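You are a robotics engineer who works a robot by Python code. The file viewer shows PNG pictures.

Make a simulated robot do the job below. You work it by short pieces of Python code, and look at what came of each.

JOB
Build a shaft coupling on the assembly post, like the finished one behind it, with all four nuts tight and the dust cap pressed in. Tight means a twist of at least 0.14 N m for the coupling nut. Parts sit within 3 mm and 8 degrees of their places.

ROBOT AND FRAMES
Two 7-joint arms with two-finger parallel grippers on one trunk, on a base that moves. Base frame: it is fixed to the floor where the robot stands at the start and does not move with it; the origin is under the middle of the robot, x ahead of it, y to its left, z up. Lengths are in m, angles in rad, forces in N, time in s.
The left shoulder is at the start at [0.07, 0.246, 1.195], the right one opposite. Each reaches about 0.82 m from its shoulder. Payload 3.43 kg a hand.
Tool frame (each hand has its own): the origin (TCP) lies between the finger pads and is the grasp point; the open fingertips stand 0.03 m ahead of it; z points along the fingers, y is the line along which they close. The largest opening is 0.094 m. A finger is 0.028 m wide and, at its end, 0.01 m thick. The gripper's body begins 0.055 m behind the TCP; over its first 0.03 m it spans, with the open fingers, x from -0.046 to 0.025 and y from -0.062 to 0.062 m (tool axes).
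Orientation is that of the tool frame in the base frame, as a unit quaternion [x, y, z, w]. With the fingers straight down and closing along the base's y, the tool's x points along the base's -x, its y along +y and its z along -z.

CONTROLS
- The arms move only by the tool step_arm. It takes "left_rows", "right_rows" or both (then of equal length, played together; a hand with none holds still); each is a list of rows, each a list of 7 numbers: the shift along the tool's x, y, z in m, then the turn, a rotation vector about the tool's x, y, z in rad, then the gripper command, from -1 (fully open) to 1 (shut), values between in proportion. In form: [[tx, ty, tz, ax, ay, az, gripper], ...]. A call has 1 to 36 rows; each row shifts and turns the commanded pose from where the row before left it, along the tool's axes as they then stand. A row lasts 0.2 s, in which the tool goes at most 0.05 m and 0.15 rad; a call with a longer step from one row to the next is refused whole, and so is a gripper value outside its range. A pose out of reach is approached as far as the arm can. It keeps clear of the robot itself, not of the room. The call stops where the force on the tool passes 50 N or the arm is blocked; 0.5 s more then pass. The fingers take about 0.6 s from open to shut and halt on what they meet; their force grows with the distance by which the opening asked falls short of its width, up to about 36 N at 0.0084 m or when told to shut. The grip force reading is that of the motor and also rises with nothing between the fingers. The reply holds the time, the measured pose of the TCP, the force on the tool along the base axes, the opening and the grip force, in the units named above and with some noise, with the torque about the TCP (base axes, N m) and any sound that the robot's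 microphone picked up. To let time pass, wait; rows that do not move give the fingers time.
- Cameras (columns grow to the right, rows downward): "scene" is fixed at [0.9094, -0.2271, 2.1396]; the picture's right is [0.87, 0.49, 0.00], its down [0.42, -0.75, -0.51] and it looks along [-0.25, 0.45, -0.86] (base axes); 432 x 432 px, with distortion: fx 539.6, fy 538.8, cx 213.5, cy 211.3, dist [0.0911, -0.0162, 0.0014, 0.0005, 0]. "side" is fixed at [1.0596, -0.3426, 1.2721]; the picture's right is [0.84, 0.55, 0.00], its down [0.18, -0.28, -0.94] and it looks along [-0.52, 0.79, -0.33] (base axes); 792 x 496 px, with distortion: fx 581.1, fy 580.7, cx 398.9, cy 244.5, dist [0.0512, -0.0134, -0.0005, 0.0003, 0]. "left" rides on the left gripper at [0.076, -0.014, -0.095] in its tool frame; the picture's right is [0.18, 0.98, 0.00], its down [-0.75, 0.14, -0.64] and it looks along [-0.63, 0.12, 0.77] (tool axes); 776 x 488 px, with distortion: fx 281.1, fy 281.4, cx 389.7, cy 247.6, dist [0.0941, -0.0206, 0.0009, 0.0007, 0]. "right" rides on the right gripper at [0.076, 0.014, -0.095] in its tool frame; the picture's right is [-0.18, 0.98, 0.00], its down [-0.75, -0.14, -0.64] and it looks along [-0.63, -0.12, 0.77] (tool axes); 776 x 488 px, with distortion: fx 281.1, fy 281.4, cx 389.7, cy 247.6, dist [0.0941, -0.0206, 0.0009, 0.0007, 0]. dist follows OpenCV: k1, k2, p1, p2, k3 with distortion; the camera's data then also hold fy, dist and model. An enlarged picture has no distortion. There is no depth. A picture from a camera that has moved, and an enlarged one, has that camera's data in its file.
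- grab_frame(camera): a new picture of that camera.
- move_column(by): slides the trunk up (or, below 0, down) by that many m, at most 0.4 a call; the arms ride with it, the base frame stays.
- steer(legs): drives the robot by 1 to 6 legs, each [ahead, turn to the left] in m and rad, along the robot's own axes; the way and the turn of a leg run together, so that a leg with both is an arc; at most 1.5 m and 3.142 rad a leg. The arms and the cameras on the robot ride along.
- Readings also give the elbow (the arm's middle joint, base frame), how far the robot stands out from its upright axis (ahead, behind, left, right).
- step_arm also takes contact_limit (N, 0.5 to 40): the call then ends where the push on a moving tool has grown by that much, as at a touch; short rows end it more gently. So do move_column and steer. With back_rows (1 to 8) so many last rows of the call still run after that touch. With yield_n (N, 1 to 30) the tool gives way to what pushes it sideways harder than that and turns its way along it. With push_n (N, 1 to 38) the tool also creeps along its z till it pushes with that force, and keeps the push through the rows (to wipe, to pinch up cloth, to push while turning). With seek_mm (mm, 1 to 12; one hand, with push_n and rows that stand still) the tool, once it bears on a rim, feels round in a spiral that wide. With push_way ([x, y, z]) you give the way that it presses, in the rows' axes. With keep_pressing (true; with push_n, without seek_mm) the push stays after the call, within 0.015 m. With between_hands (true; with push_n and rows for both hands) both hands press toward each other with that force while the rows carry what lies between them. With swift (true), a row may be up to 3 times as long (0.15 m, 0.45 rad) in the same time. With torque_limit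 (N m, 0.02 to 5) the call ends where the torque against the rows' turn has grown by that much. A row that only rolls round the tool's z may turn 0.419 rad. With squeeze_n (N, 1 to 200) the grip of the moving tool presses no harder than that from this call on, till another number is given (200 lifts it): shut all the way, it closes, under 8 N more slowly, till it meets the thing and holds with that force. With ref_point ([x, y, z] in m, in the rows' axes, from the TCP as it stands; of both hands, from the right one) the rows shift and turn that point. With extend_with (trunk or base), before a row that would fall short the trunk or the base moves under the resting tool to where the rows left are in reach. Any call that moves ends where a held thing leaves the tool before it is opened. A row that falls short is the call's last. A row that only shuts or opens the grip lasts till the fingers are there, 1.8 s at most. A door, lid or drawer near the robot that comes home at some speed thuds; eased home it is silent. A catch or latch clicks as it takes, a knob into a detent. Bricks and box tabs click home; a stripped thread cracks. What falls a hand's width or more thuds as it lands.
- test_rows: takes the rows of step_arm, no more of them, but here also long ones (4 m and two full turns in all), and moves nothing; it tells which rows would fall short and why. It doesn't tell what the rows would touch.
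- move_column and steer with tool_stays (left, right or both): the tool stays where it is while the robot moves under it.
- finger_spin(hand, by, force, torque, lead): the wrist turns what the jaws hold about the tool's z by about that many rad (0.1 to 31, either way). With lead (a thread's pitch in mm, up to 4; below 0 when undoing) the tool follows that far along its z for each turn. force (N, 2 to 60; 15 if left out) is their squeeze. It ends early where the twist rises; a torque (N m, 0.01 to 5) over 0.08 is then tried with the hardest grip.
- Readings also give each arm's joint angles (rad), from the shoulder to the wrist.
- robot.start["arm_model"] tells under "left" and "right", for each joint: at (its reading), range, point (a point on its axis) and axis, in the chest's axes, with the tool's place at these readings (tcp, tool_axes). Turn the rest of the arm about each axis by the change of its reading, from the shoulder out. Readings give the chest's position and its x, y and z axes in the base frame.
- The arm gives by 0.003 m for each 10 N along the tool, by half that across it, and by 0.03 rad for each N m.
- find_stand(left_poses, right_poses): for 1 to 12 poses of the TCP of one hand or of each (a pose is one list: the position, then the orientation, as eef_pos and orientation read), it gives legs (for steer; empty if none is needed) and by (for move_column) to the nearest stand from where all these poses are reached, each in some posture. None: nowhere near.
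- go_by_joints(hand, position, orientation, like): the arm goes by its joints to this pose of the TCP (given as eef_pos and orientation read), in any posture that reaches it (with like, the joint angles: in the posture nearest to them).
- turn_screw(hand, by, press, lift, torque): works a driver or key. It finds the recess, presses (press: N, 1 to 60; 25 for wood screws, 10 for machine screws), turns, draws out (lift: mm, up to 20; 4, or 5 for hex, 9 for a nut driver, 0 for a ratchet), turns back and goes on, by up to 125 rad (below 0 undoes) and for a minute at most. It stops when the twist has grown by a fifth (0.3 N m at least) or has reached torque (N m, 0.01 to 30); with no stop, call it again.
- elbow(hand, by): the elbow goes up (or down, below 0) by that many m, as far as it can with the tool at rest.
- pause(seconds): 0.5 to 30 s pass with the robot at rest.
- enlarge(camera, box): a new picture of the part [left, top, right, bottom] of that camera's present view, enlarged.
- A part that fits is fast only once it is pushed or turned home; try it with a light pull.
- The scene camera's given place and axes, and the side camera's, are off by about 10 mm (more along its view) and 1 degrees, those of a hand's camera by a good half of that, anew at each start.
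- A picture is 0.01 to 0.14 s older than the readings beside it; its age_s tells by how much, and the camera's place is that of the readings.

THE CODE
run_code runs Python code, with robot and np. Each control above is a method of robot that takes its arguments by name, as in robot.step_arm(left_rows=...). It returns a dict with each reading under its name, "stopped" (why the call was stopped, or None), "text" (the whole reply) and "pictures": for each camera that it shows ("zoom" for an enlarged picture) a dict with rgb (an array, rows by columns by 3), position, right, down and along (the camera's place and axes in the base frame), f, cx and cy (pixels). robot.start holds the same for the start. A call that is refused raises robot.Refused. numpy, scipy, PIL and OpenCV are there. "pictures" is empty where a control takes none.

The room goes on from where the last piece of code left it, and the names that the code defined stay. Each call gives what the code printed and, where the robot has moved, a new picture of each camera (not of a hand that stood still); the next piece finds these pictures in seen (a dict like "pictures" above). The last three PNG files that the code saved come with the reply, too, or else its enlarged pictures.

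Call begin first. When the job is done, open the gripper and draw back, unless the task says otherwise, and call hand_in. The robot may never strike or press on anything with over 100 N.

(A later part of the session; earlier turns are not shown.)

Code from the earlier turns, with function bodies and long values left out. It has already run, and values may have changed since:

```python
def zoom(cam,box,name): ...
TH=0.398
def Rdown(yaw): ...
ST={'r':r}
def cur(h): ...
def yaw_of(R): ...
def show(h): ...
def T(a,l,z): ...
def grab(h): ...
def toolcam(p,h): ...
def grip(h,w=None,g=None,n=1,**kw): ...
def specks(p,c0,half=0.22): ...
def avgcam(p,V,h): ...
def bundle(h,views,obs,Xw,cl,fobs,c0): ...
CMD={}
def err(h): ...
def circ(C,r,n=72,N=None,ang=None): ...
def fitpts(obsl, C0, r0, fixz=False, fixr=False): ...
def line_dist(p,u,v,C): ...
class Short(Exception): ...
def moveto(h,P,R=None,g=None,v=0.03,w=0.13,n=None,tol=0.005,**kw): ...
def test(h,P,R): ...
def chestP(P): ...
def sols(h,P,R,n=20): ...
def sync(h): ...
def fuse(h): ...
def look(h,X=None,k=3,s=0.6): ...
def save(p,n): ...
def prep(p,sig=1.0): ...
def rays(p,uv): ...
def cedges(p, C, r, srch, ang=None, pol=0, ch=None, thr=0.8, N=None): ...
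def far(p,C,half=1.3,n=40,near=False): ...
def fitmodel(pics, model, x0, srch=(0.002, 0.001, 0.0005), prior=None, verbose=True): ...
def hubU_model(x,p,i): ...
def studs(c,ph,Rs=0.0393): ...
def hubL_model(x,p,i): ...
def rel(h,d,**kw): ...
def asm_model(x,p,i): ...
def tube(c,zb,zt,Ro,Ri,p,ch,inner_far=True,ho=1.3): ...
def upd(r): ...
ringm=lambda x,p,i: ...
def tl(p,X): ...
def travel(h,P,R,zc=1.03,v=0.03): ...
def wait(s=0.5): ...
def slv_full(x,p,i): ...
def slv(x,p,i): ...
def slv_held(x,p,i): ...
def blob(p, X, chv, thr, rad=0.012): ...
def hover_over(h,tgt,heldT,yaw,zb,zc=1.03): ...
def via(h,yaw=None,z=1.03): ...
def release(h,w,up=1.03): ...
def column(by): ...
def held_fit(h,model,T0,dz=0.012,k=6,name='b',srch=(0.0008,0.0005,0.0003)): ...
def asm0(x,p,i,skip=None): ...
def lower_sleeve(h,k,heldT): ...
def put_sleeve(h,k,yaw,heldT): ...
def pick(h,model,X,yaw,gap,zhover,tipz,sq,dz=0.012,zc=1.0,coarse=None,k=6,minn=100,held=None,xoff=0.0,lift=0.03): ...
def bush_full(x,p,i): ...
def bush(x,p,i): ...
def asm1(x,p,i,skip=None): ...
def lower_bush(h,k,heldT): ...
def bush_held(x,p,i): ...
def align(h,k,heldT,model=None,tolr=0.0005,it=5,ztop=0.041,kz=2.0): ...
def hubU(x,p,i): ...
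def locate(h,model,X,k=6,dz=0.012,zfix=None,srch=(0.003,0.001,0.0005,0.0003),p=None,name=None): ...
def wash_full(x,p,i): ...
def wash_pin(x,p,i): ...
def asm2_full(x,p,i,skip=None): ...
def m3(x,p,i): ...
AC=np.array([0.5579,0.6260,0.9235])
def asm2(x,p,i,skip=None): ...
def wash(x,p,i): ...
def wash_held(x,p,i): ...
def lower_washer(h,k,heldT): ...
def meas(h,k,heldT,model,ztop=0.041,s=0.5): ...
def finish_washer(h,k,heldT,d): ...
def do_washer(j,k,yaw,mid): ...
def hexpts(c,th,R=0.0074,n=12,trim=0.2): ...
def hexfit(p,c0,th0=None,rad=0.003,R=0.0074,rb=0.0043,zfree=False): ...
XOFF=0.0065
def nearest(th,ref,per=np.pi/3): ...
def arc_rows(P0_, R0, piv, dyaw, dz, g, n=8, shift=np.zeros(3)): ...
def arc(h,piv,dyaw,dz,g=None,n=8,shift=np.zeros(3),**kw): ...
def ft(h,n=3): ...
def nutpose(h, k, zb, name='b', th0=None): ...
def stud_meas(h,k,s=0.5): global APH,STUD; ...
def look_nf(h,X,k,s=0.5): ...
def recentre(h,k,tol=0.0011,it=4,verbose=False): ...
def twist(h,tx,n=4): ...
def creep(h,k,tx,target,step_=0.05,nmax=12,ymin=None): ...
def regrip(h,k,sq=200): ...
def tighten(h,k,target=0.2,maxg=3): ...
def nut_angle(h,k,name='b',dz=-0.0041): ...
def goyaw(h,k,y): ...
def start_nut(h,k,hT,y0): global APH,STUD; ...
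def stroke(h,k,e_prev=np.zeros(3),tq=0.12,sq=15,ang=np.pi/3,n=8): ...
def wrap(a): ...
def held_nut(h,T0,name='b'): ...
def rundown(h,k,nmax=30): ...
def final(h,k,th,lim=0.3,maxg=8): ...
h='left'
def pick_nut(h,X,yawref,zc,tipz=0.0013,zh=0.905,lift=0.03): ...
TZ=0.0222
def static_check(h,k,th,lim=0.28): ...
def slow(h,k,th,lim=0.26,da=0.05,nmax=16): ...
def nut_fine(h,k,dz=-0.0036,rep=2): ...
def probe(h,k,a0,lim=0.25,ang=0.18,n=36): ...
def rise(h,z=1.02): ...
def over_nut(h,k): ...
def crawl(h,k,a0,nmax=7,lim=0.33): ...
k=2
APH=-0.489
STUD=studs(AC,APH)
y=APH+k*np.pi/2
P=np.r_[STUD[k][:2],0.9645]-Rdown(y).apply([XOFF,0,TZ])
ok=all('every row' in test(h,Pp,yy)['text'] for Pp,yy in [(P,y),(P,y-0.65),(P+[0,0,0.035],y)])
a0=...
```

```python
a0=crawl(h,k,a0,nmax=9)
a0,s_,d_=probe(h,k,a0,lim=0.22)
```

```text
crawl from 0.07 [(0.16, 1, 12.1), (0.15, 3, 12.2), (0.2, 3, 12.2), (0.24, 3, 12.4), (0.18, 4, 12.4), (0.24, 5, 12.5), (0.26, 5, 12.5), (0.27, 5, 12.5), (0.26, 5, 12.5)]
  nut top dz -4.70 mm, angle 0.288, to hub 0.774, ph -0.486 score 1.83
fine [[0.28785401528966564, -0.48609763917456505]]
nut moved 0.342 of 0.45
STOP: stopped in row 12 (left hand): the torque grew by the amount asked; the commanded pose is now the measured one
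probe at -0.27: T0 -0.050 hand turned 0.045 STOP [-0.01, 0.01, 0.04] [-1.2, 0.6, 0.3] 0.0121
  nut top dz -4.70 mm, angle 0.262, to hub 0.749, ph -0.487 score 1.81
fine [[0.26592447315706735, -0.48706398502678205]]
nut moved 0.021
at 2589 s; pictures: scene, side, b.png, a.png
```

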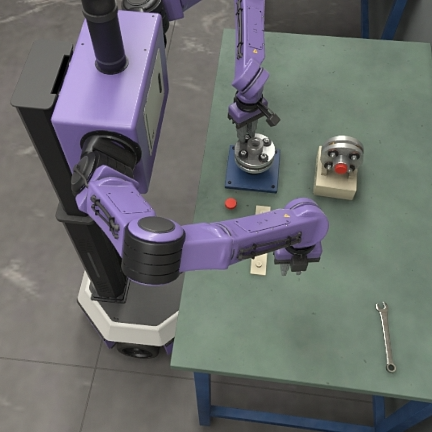

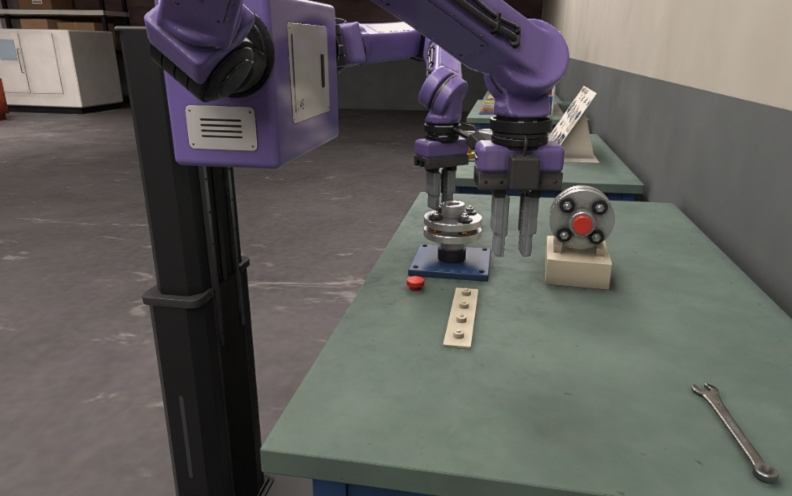

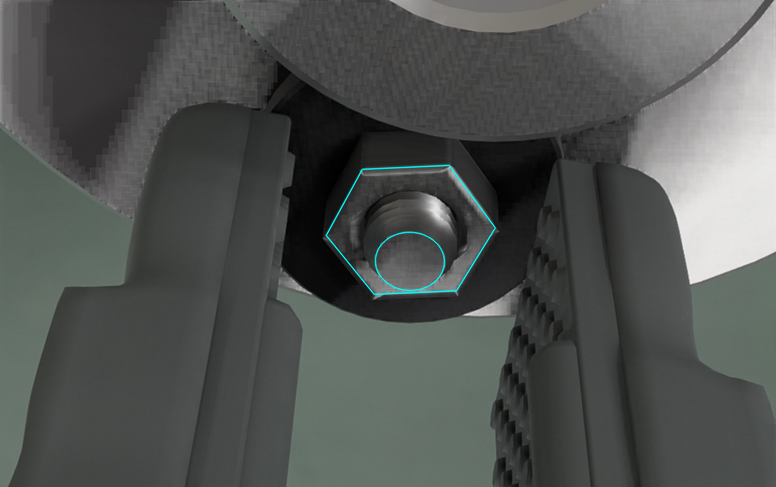

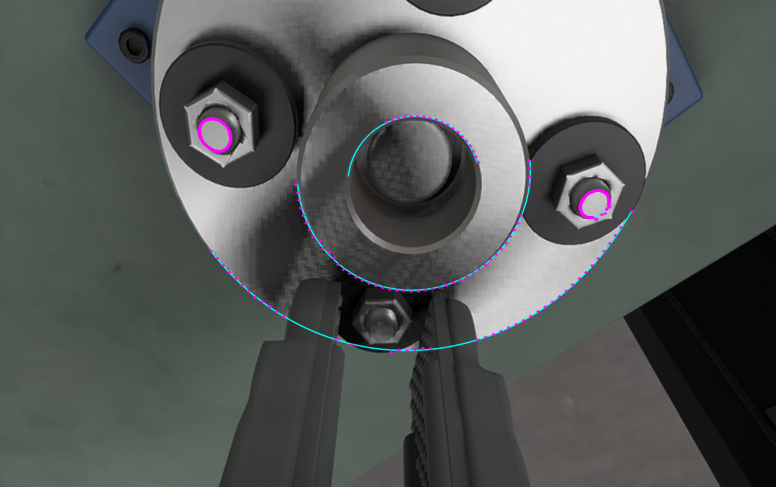

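```python
cen=APH+k*np.pi/2;y=nearest(a0[0],cen+0.15)
t_=goyaw(h,k,y);grip(h,g=1,squeeze_n=200);wait(0.5);print(y-cen,ft(h,2))
for j in range(3):
    P,R=CMD[h];r=arc(h,P+R.apply([t_[0],0,0]),-0.09,0,n=12);o=[(r['time_s'],r[h+'_wrist_torque'][2])]
    for i in range(9):
        r=wait(0.5);o.append((r['time_s'],r[h+'_wrist_torque'][2]))
    print([(round(a-o[0][0],1),b) for a,b in o],r[h+'_finger_gap'],r[h+'_force'])
goyaw(h,k,cen);a1=nut_fine(h,k,rep=1);print(a0,a1);a0=a1
```

```text
-0.29424365290133236 (array([0.265, 0.655, 0.38 ]), array([ 0.015, -0.045,  0.02 ]))
[(0.0, 0.24), (0.5, 0.1), (1.0, 0.15), (1.5, 0.11), (2.0, 0.14), (2.6, 0.14), (3.1, 0.11), (3.6, 0.15), (4.1, 0.1), (4.6, 0.17)] 0.0121 [1.3, 1.6, 1.0]
[(0.0, 0.27), (0.5, 0.25), (1.0, 0.18), (1.5, 0.24), (2.0, 0.23), (2.5, 0.12), (3.0, 0.16), (3.5, 0.2), (4.0, 0.14), (4.5, 0.13)] 0.0124 [5.1, 2.2, 1.4]
[(0.0, 0.29), (0.5, 0.23), (1.0, 0.17), (1.5, 0.21), (2.0, 0.17), (2.6, 0.17), (3.1, 0.23), (3.6, 0.25), (4.1, 0.19), (4.6, 0.17)] 0.0124 [3.4, 1.8, 1.5]
  nut top dz -4.50 mm, angle 0.105, to hub 0.592, ph -0.488 score 1.76
fine [[0.08730235936353219, -0.4875696694002231]]
[ 0.2659 -0.4871] [ 0.0873 -0.4876]
at 2621 s; pictures: scene, side, b.png, a.png
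```

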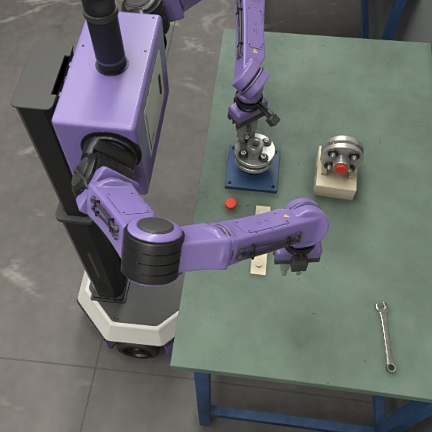

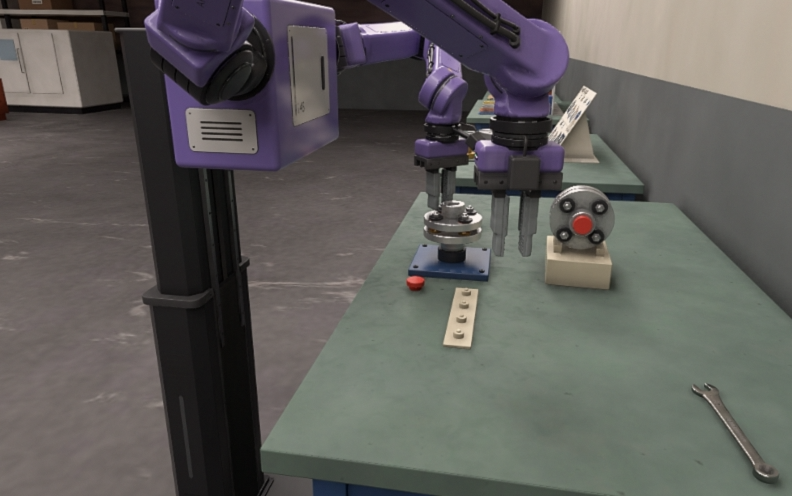

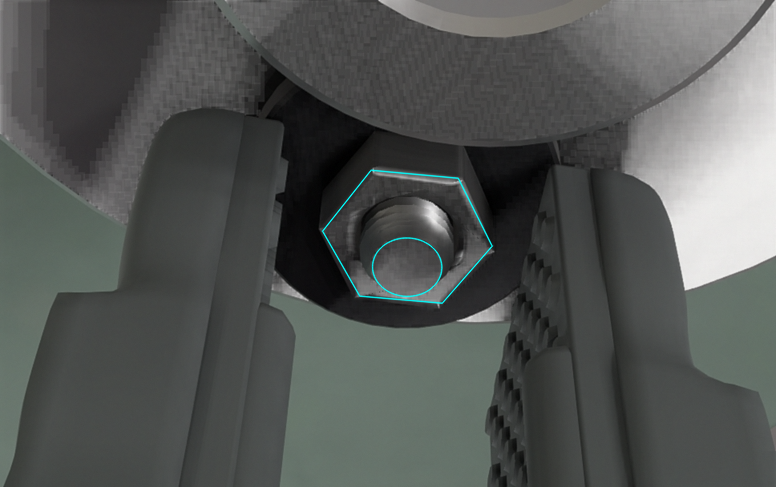

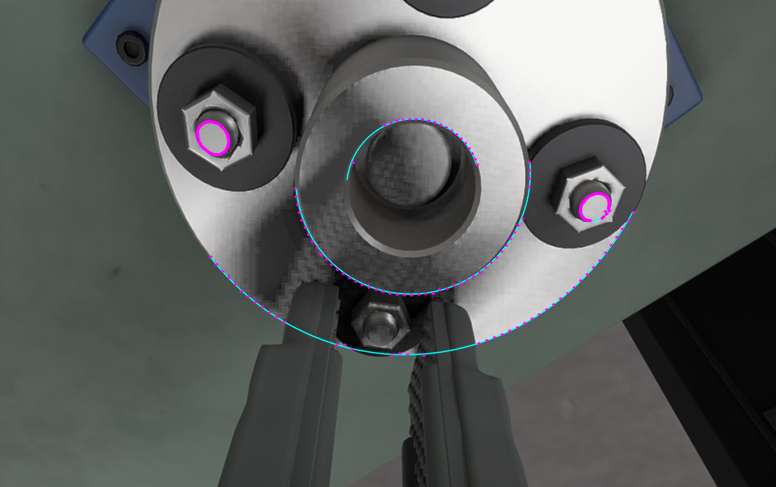

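```python
def rest_test(h,k,a0,want=0.18):
    cen=APH+k*np.pi/2;y=nearest(a0[0],cen+0.2)
    t_=goyaw(h,k,y);grip(h,g=1,squeeze_n=200);wait(0.5);m=0
    for j in range(5):
        if wrap(yaw_of(CMD[h][1])-cen)-0.09<-0.64:break
        P,R=CMD[h];r=arc(h,P+R.apply([t_[0],0,0]),-0.09,0,n=12);t1=r[h+'_wrist_torque'][2];wait(0.5)
        F,Tq=ft(h,7);m=(Tq-np.cross(cur(h)[1].apply([t_[0],0,0]),F))[2];gp=ST['r'][h+'_finger_gap']
        print('   step',j,'moving %.2f rest %.3f F %.1f gap %.1f'%(t1,m,np.linalg.norm(F),gp*1000))
        if m>want or gp>0.0133 or np.linalg.norm(F)>12:break
    goyaw(h,k,cen);a1=nut_fine(h,k,rep=1);print('nut',k,'moved %.3f'%nearest((a0[0]-a0[1])-(a1[0]-a1[1]),0.3),'rest %.3f'%m)
    return a1,m
RES={2:0.2};ANG={2:a0}
for k,th in [(3,0.59),(0,0.288)]:
    rise(h);APH=-0.489;STUD=studs(AC,APH);over_nut(h,k)
    ANG[k],RES[k]=rest_test(h,k,np.array([th,-0.489]))
```

```text
over [ 0.9  0.3 16. ]
   step 0 moving 0.26 rest 0.146 F 3.3 gap 12.2
   step 1 moving 0.25 rest 0.149 F 0.8 gap 12.3
   step 2 moving 0.32 rest 0.181 F 3.2 gap 12.4
  nut top dz -4.70 mm, angle 0.393, to hub 0.881, ph -0.489 score 1.52
fine [[0.39017827948727446, -0.4887708720196945]]
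nut 3 moved 0.200 rest 0.181
over [-0.1  1.2 13.3]
   step 0 moving 0.35 rest 0.224 F 0.8 gap 12.7
  nut top dz -3.70 mm, angle 0.288, to hub 0.778, ph -0.490 score 1.79
fine [[0.2914432198137918, -0.49002483108955386]]
nut 0 moved -0.004 rest 0.224
at 2689 s; pictures: scene, left, side, b.png, a.png
```

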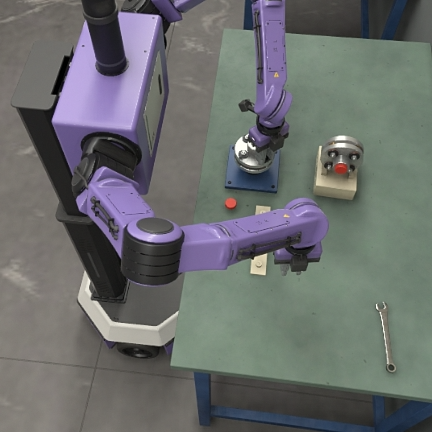

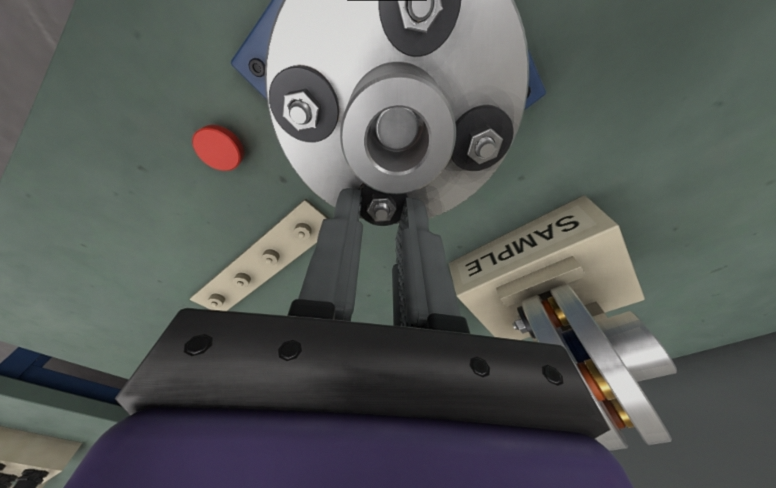

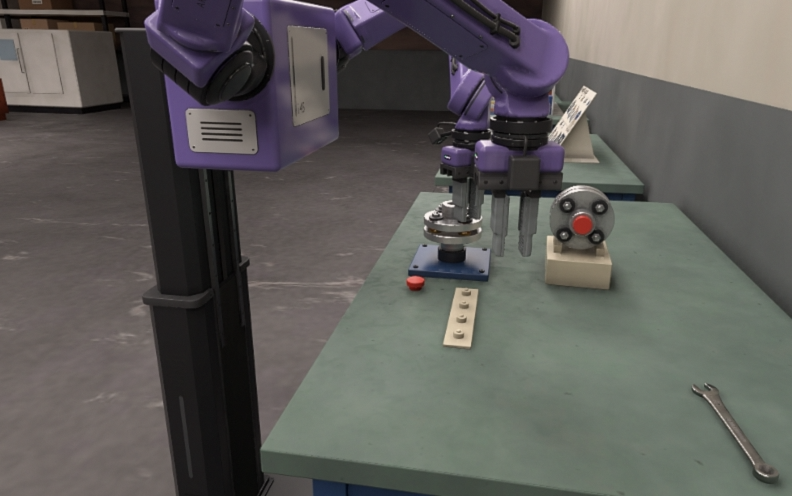

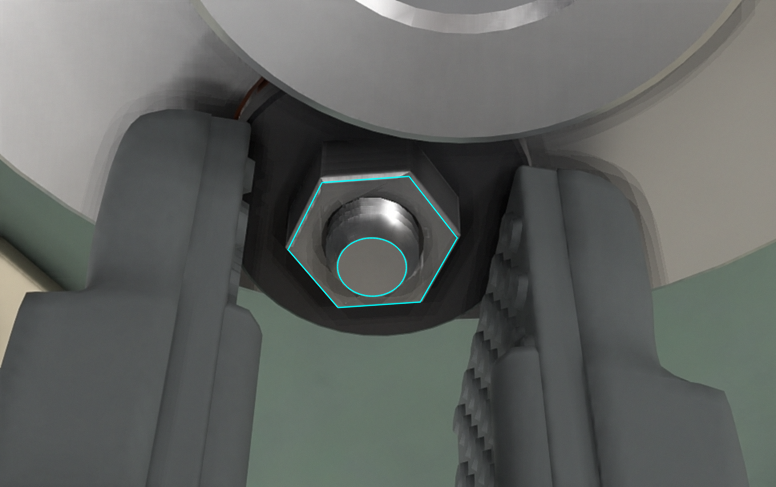

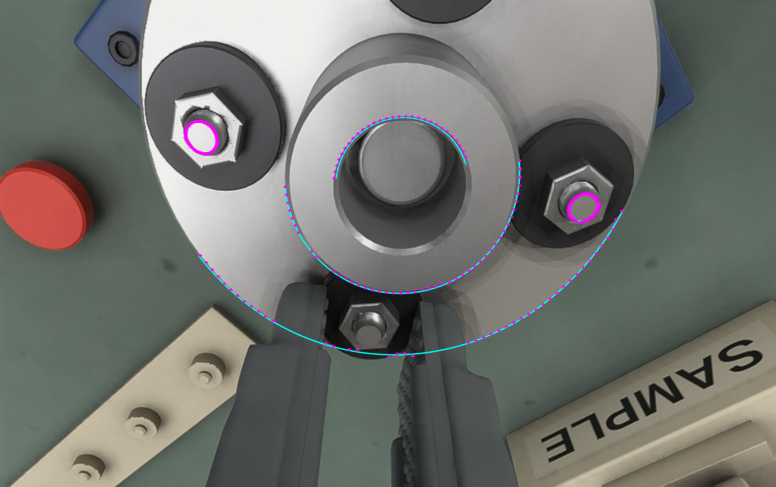

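```python
k=1;rise(h);APH=-0.489;STUD=studs(AC,APH);over_nut(h,k)
ANG[k],RES[k]=rest_test(h,k,np.array([0.644,-0.487]));print(RES)
```

```text
over [ 0.5  0.5 18.1]
   step 0 moving 0.17 rest 0.127 F 0.7 gap 12.0
   step 1 moving 0.31 rest 0.236 F 0.7 gap 12.4
  nut top dz -3.70 mm, angle 0.550, to hub 1.039, ph -0.490 score 1.86
fine [[0.550885869280111, -0.4896002085315627]]
nut 1 moved 0.091 rest 0.236
{2: 0.2, 3: np.float64(0.1806114688548599), 0: np.float64(0.22412840209077778), 1: np.float64(0.2359067676643836)}
at 2726 s; pictures: scene, left, side, b.png, a.png
```

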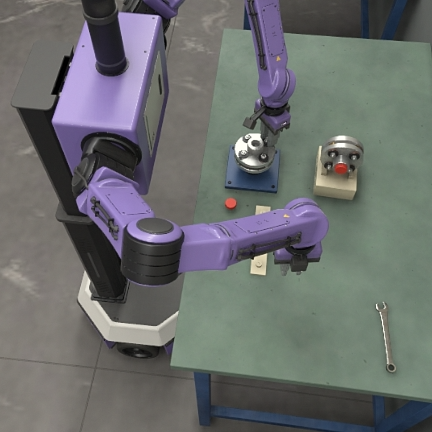

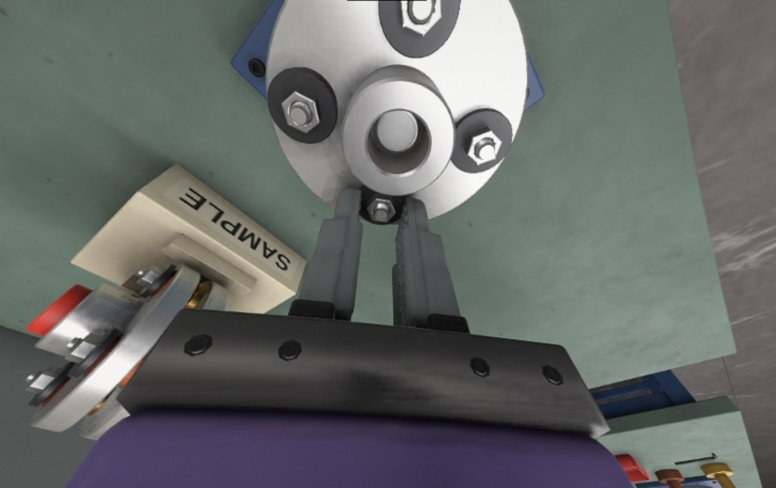

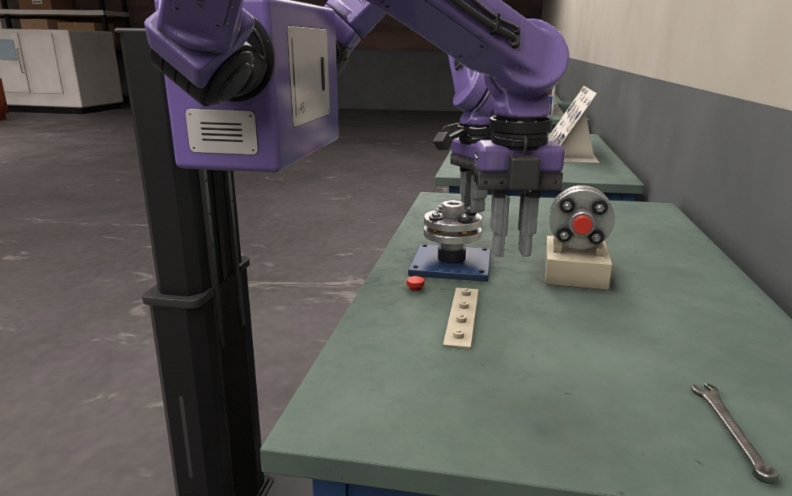

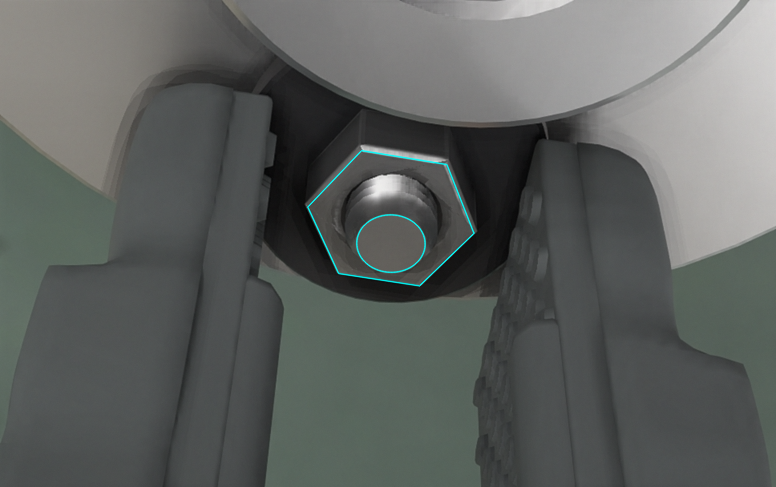

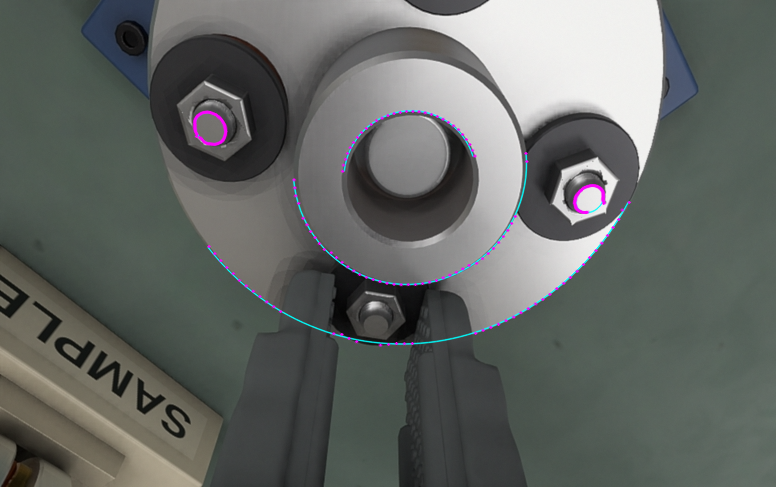

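```python
rise(h,1.03);y=APH+np.pi/4
moveto(h,np.r_[AC[:2],1.03],y,v=0.01);grip(h,0.057);wait(0.5)
def asm_meas(h,zz=0.03):
    pz=look(h,AC+[0,0,zz],2.0);best=None
    for sr in [(0.003,0.0015,0.0005,0.0003),(0.0015,0.0005,0.0003),(0.0007,0.0004,0.0003)]:
        xa,inf=fitmodel([pz],lambda x,p,i:asm2(x,p,i,-1),[*AC,APH],srch=sr,verbose=False,prior=lambda x:[(x[2]-AC[2])*500])
        if best is None or inf['n']*inf['inl']>best[1]['n']*best[1]['inl']:best=(xa,inf)
    xa,inf=best;save(inf['ims'][0],'a');print('asm',xa,inf['n'],inf['inl'],'tool',tl(pz,xa[:3]+[0,0,0.051])*1000);return xa,pz
moveto(h,np.r_[AC[:2],1.012],v=0.006)
xa,pz=asm_meas(h);show(h)
```

```text
asm [ 0.558   0.6248  0.9236 -0.49  ] 426 0.7096018735362998 tool [-0.0671 -0.3836 37.4461]
left [0.5572 0.6254 1.0119] yaw 0.297 tilt [ 0.002 -0.002] F [0.26, 0.2, 0.39] T [0.0, -0.01, -0.03] gap 0.0573 gf 0.0 q [2.416, 0.319, 0.641, 2.22, -0.834, -0.855, 1.398]
at 2734 s; pictures: scene, left, side, a.png
```

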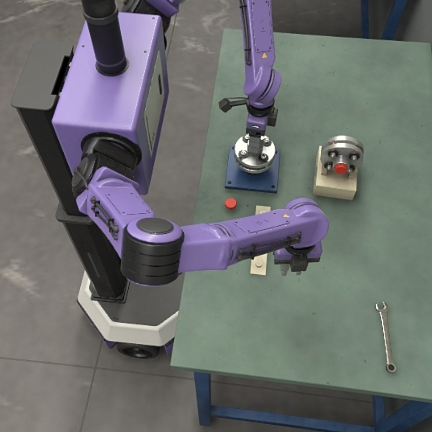

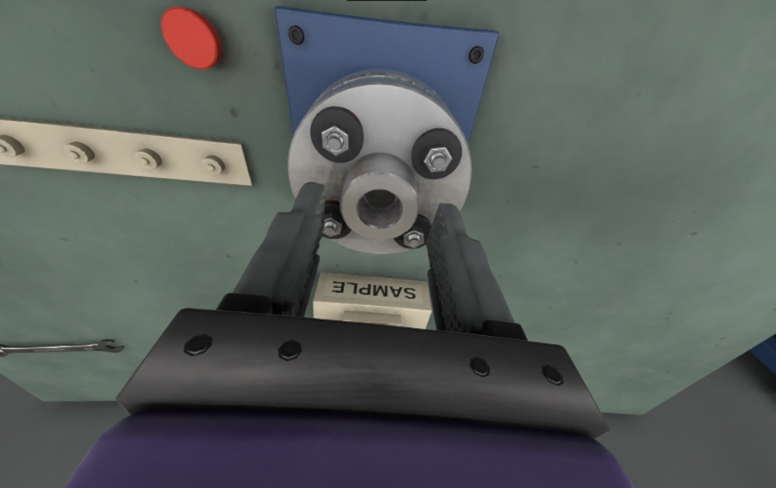

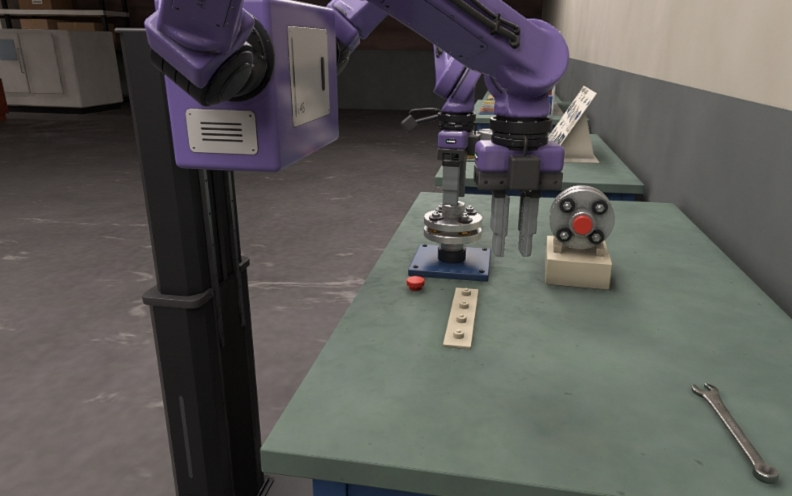

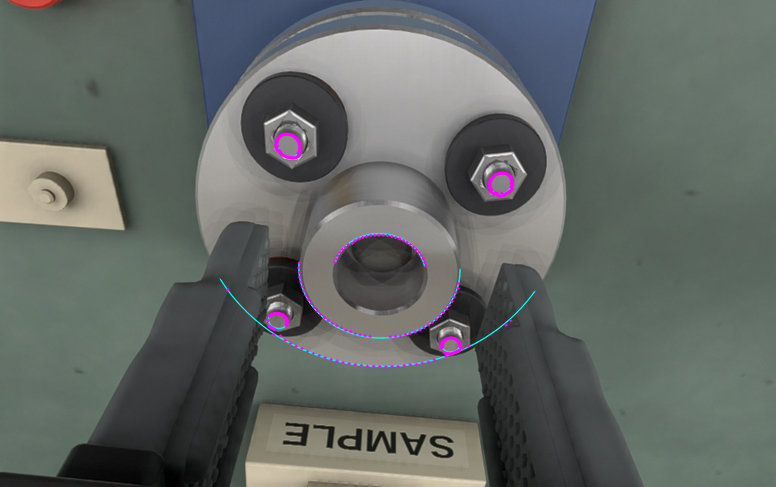

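```python
r=moveto(h,np.r_[CMD[h][0][:2],0.992],v=0.003,contact_limit=4);assert not r['stopped']
grip(h,g=1,squeeze_n=15);wait(0.5);show(h)
P,R=CMD[h];r=arc(h,P,0.10,0,n=10,torque_limit=0.3);print(ft(h,1));show(h)
grip(h,0.057);moveto(h,np.r_[CMD[h][0][:2],1.012],v=0.005)
APH=-0.39;xa,pz=asm_meas(h)
```

```text
left [0.5571 0.626  0.9918] yaw 0.299 tilt [0.002 0.   ] F [-0.49, 0.1, 0.51] T [-0.06, -0.04, -0.02] gap 0.0436 gf 14.2 q [2.361, 0.29, 0.621, 2.208, -0.911, -0.805, 1.431]
(array([-0.58,  0.08,  0.06]), array([-0.02,  0.  , -0.05]))
left [0.5574 0.6262 0.9918] yaw 0.397 tilt [0.004 0.001] F [-0.58, 0.08, 0.06] T [-0.02, 0.0, -0.05] gap 0.0436 gf 14.7 q [2.379, 0.267, 0.606, 2.206, -0.887, -0.778, 1.501]
asm [ 0.5585  0.6256  0.9227 -0.4431] 428 0.5268065268065268 tool [-1.0094 -0.3074 37.1057]
at 2745 s; pictures: scene, left, side, a.png
```

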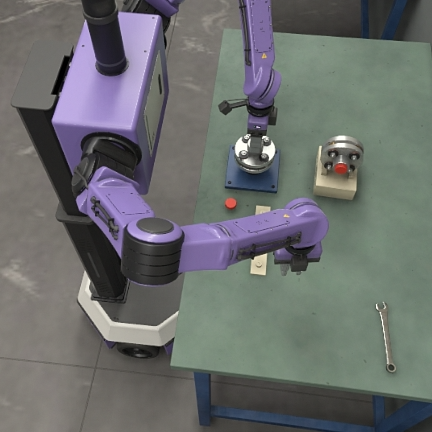

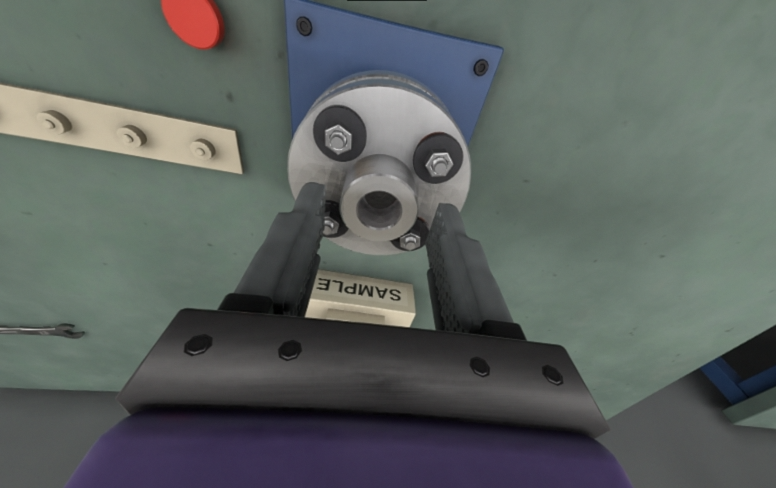

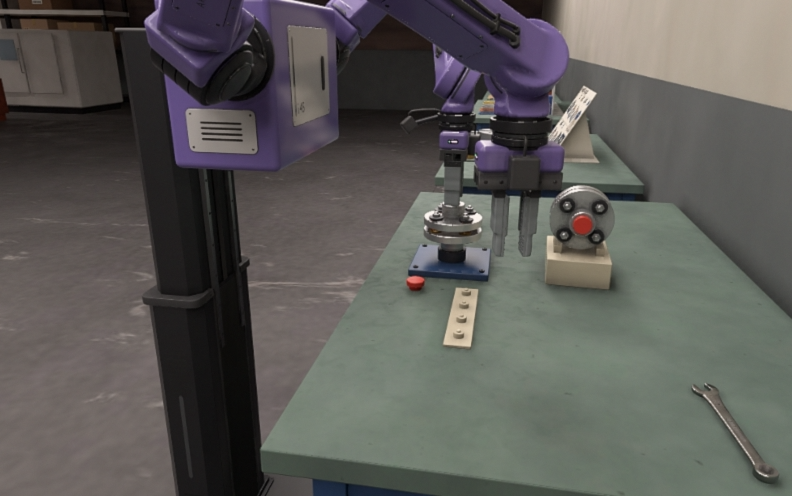

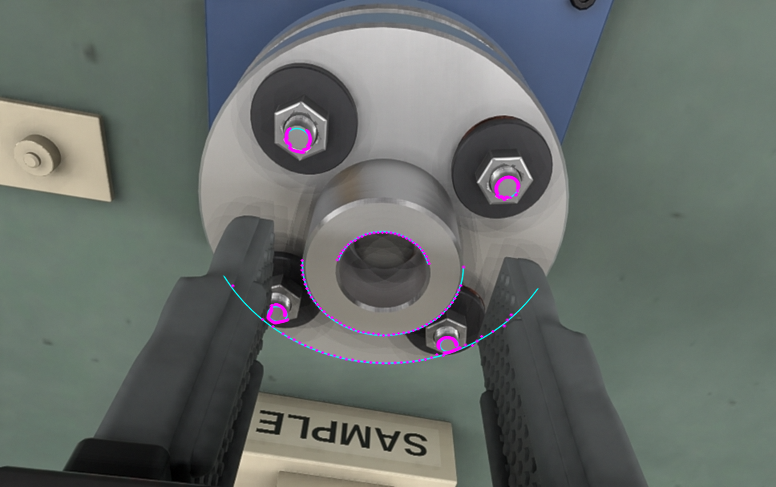

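```python
APH=-0.448;xa,pz=asm_meas(h);APH=xa[3];need=-0.388-APH
r=moveto(h,np.r_[CMD[h][0][:2],0.992],v=0.003,contact_limit=4);assert not r['stopped']
grip(h,g=1,squeeze_n=15);wait(0.5)
P,R=CMD[h];r=arc(h,P,need,0,n=8,torque_limit=0.3);print(ft(h,1));show(h)
P,R=CMD[h];r=arc(h,P,-0.03,0,n=4);print(ft(h,1));show(h)
grip(h,0.057);moveto(h,np.r_[CMD[h][0][:2],1.012],v=0.005)
APH=-0.39;xa,pz=asm_meas(h)
```

```text
asm [ 0.5583  0.6252  0.9227 -0.4551] 430 0.6635730858468677 tool [-0.6826 -0.6065 37.0036]
(array([0.64, 0.85, 0.24]), array([ 0.06, -0.08, -0.05]))
left [0.5585 0.6258 0.992 ] yaw 0.460 tilt [ 0.002 -0.001] F [0.64, 0.85, 0.24] T [0.06, -0.08, -0.05] gap 0.0437 gf 14.3 q [2.395, 0.257, 0.599, 2.21, -0.867, -0.766, 1.548]
(array([1.85, 0.76, 0.1 ]), array([ 0.03, -0.04,  0.01]))
left [0.5581 0.6254 0.992 ] yaw 0.438 tilt [0.004 0.001] F [1.85, 0.76, 0.1] T [0.03, -0.04, 0.01] gap 0.0437 gf 15.0 q [2.395, 0.258, 0.6, 2.213, -0.874, -0.768, 1.534]
asm [ 0.5574  0.6254  0.923  -0.3888] 428 0.752913752913753 tool [ 0.1379  0.0086 38.155 ]
at 2757 s; pictures: scene, side, a.png
```

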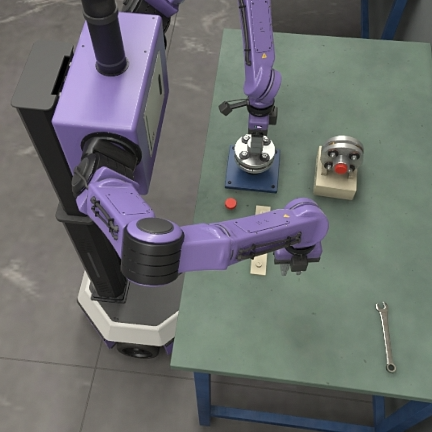

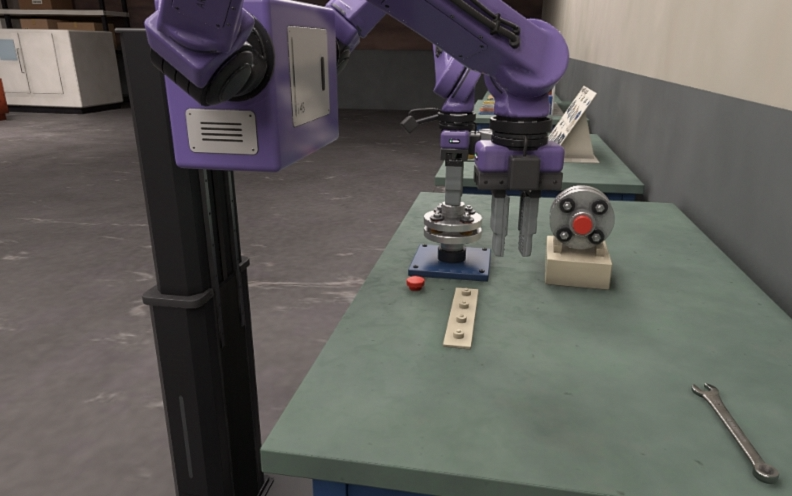

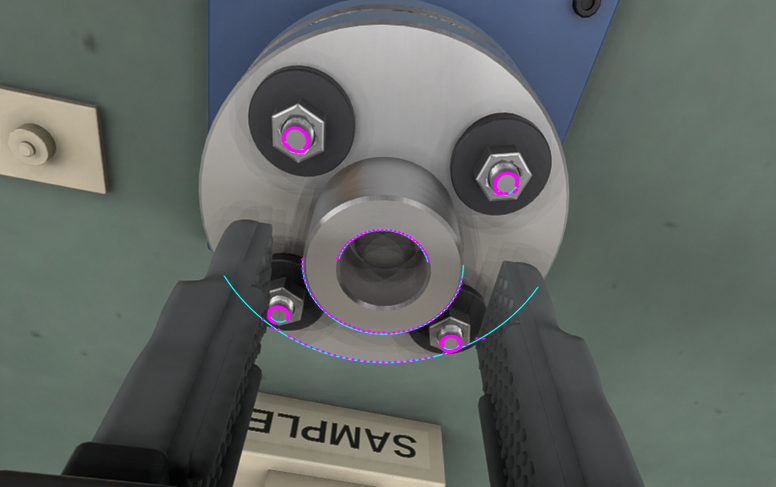

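```python
APH=-0.389;STUD=studs(AC,APH)
rise(h,1.04);moveto(h,T(0.78,0.58,1.04),TH-1.2,v=0.02);wait(0.5)
zoom('side',[398,270,434,296],'a.png');zoom('side',[410,185,500,255],'b.png');zoom('side',[545,180,625,255],'c.png')
show('left');show('right');print({k_:v for k_,v in ST['r'].items() if 'trunk' in k_})
```

```text
left [0.4928 0.8383 1.0407] yaw -0.801 tilt [-0.006  0.   ] F [0.04, -0.16, -0.22] T [-0.05, 0.04, -0.03] gap 0.057 gf 0.0 q [2.726, 1.23, 0.257, 2.227, -0.995, -1.482, -0.024]
right [0.805  0.3066 1.0498] yaw -0.999 tilt [-0.003  0.004] F [-0.26, 0.0, -0.07] T [0.02, 0.01, 0.0] gap 0.0213 gf 0.1 q [2.443, 0.845, 0.466, 1.939, 1.649, 1.26, -1.424]
{'trunk travel left (down, up)': [-0.833, 0.007]}
at 2763 s; pictures: scene, left, side, a.png, b.png, c.png
```

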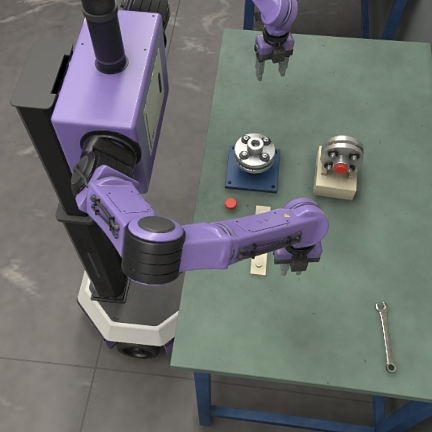

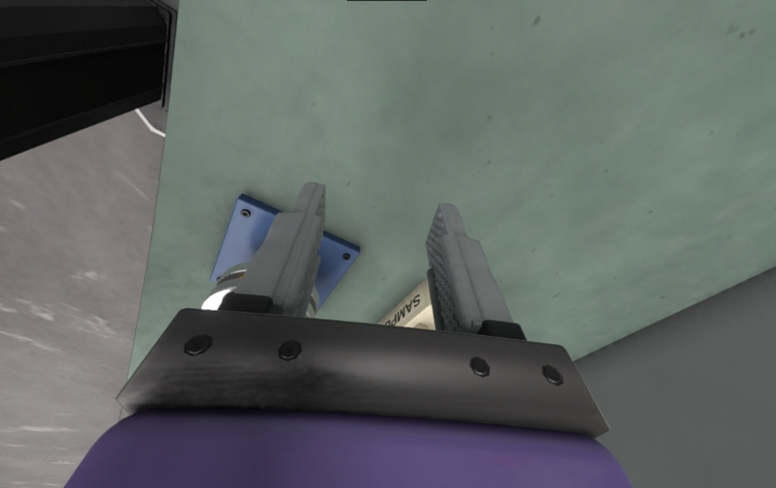

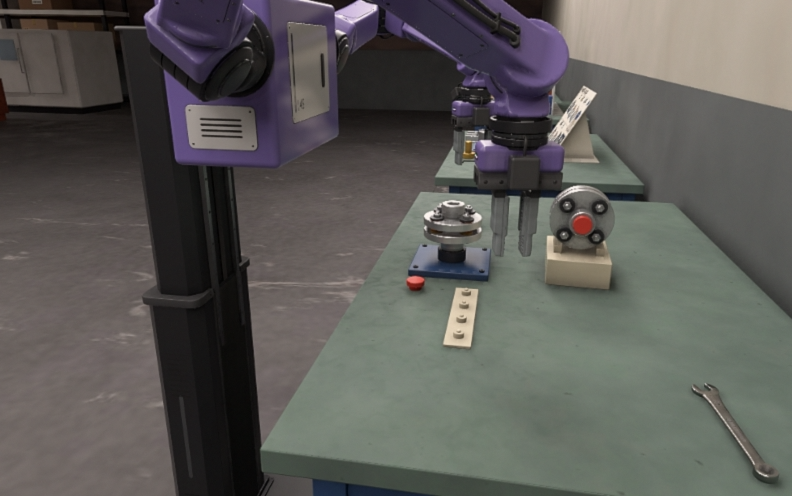

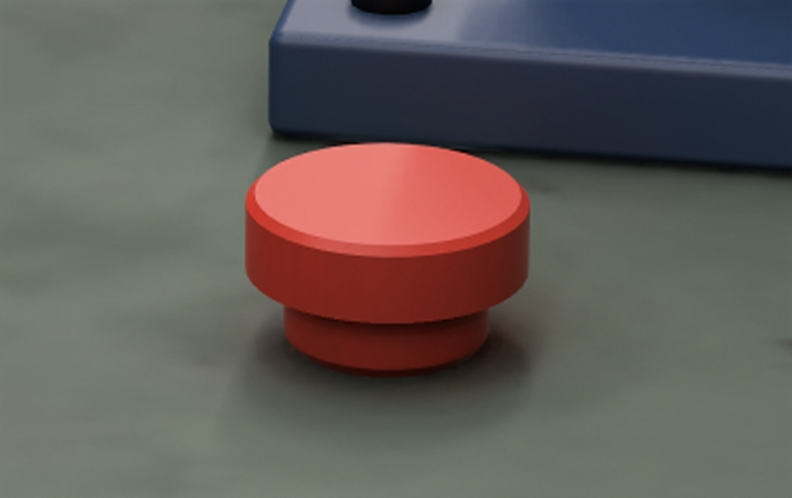

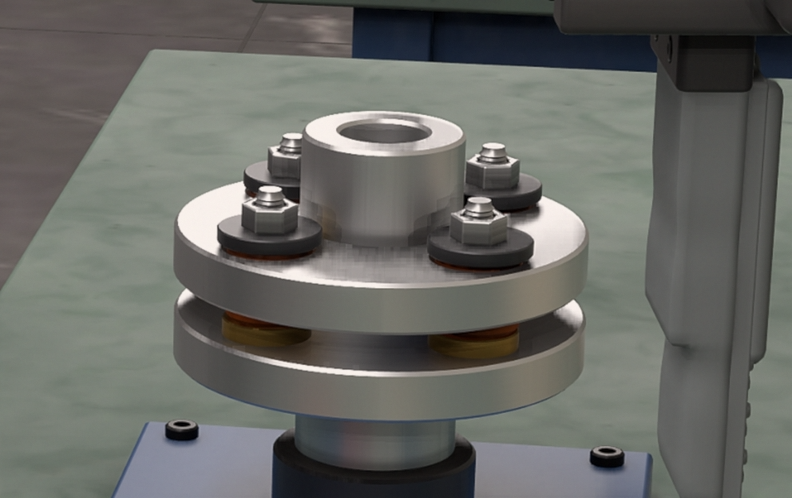

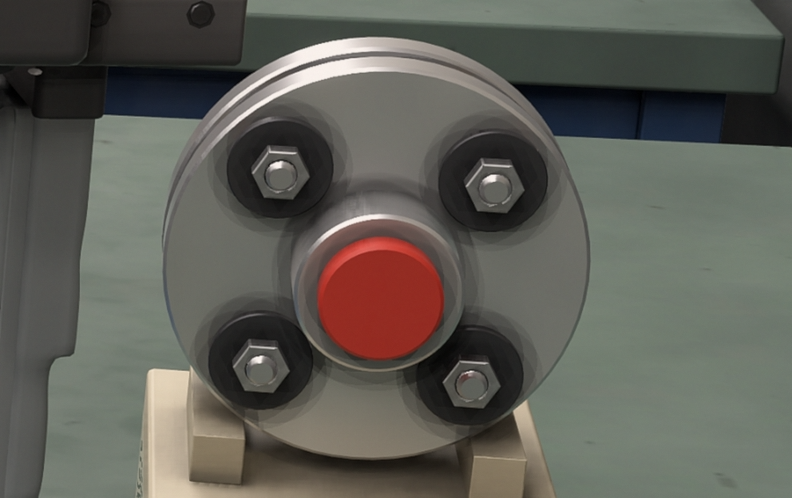

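```python
h='right';CAP=np.array([0.5587,0.4853,0.85])
for yy in [TH,TH-0.6,TH+0.4,TH-np.pi]:
    print(yy,[test(h,np.r_[CAP[:2],z],yy)['text'][:25] for z in (0.89,0.94,1.04)])
```

```text
every row is in reach
every row is in reach
every row is in reach
0.398 ['every row is in reach', 'every row is in reach', 'every row is in reach']
every row is in reach
every row is in reach
every row is in reach
-0.20199999999999996 ['every row is in reach', 'every row is in reach', 'every row is in reach']
every row is in reach
every row is in reach
every row is in reach
0.798 ['every row is in reach', 'every row is in reach', 'every row is in reach']
every row is in reach
every row is in reach
every row is in reach
-2.743592653589793 ['every row is in reach', 'every row is in reach', 'every row is in reach']
at 2763 s; pictures: scene, side
```

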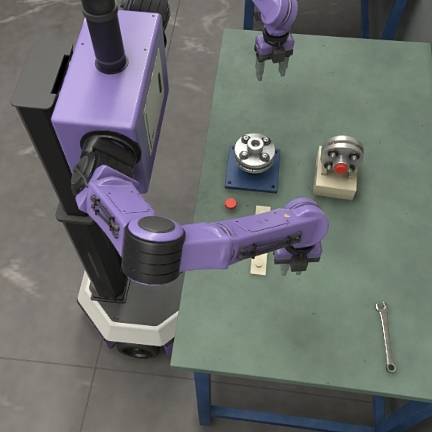

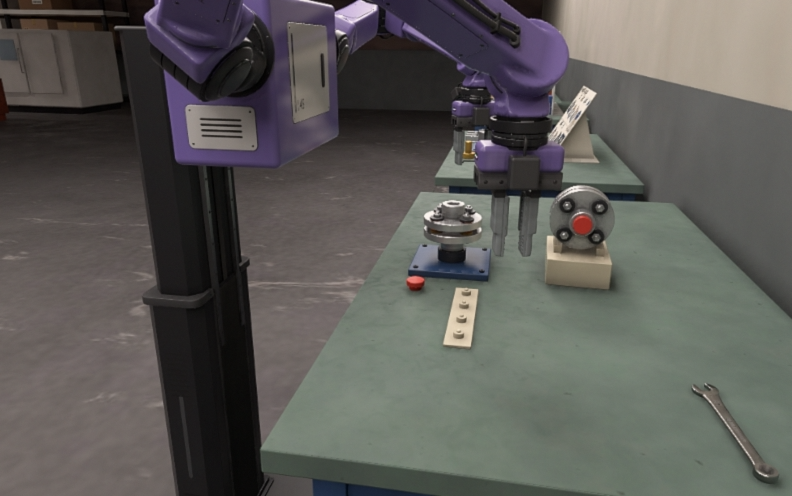

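```python
grip(h,0.05);YC=-0.2
travel(h,np.r_[CAP[:2],0.925],YC,zc=1.04);wait(0.5);show(h)
p=look(h,CAP+[0,0,0.012],5);save(p,'b')
def capm(x,p,i,Rh=0.0162,zt=0.018,zb=0.0087):
    if len(x)>3:Rh,zt,zb=x[3:6]
    t=x[:3]+[0,0,zt-0.001];b=x[:3]+[0,0,zb];ch=[0,1,0]
    return [dict(C=t,r=Rh,ang=far(p,t,1.3),ch=ch,pol=-1),dict(C=b,r=Rh,ang=far(p,b,1.3,near=True),ch=ch,pol=-1)]
X=CAP.copy();X[:2]=blob(p,CAP+[0,0,0.014],[0,1,0],15)[:2];print(X)
x,p,inf=locate(h,capm,X,zfix=0.85,p=p,name='a')
```

```text
right [0.5588 0.4853 0.9249] yaw -0.200 tilt [0. 0.] F [0.3, -0.28, -0.04] T [0.01, 0.02, 0.02] gap 0.05 gf 0.1 q [2.011, 0.113, 0.801, 2.131, 1.401, 0.876, -0.96]
[0.5585 0.4855 0.85  ]
  loc [0.5609 0.4846 0.8474] tool mm [-2.75 -0.87 77.41] n 80 inl 0.99
at 2771 s; pictures: scene, right, side, b.png, a.png
```

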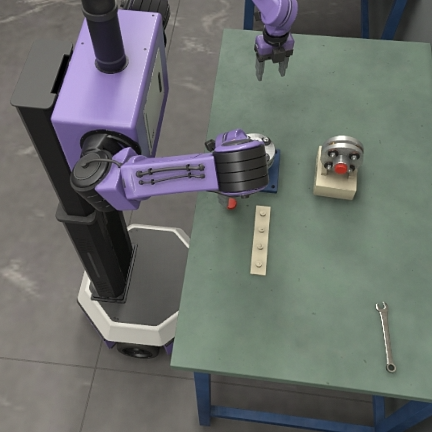

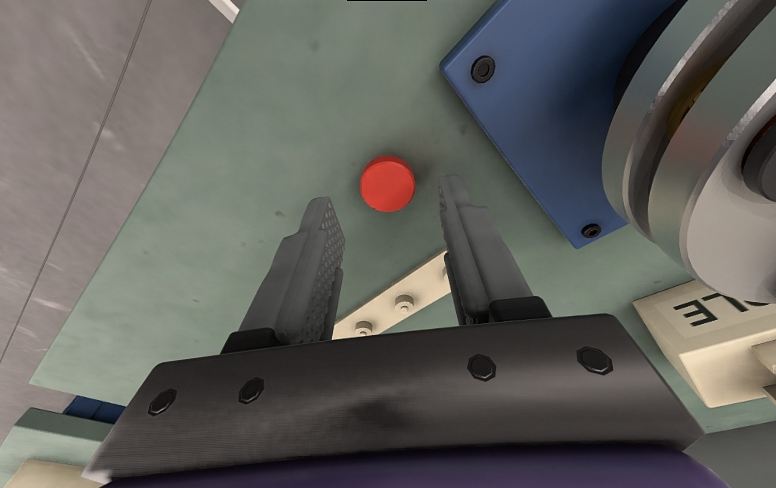

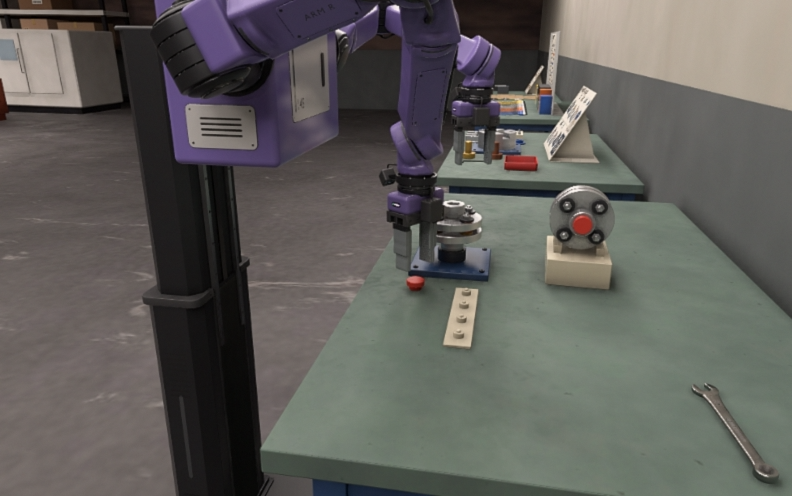

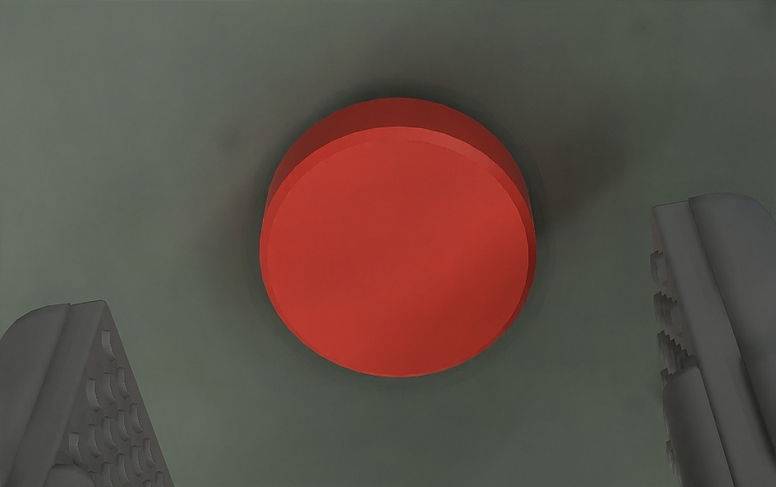

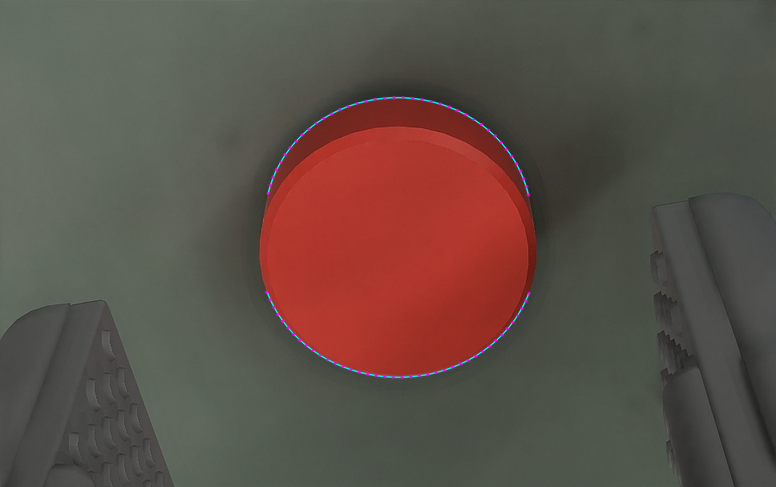

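```python
pics=[p];P,R=CMD[h]
moveto(h,P+R.apply([0.03,0,0.012]),v=0.01);pics.append(look(h,CAP+[0,0,0.012],5))
moveto(h,P+R.apply([-0.004,0,0.018]),v=0.01);pics.append(look(h,CAP+[0,0,0.012],5))
xx,inf=fitmodel(pics,capm,[0.5595,0.485,0.85,0.016,0.018,0.0087],srch=(0.003,0.001,0.0005,0.0003),prior=lambda x:(x[2]-0.85)*1e5,verbose=False)
print(xx,inf['n'],inf['inl']);save(inf['ims'][1],'a');save(inf['ims'][2],'b')
```

```text
[0.5607 0.4847 0.85   0.0162 0.0158 0.0067] 240 0.8423236514522822
at 2776 s; pictures: scene, right, side, a.png, b.png
```

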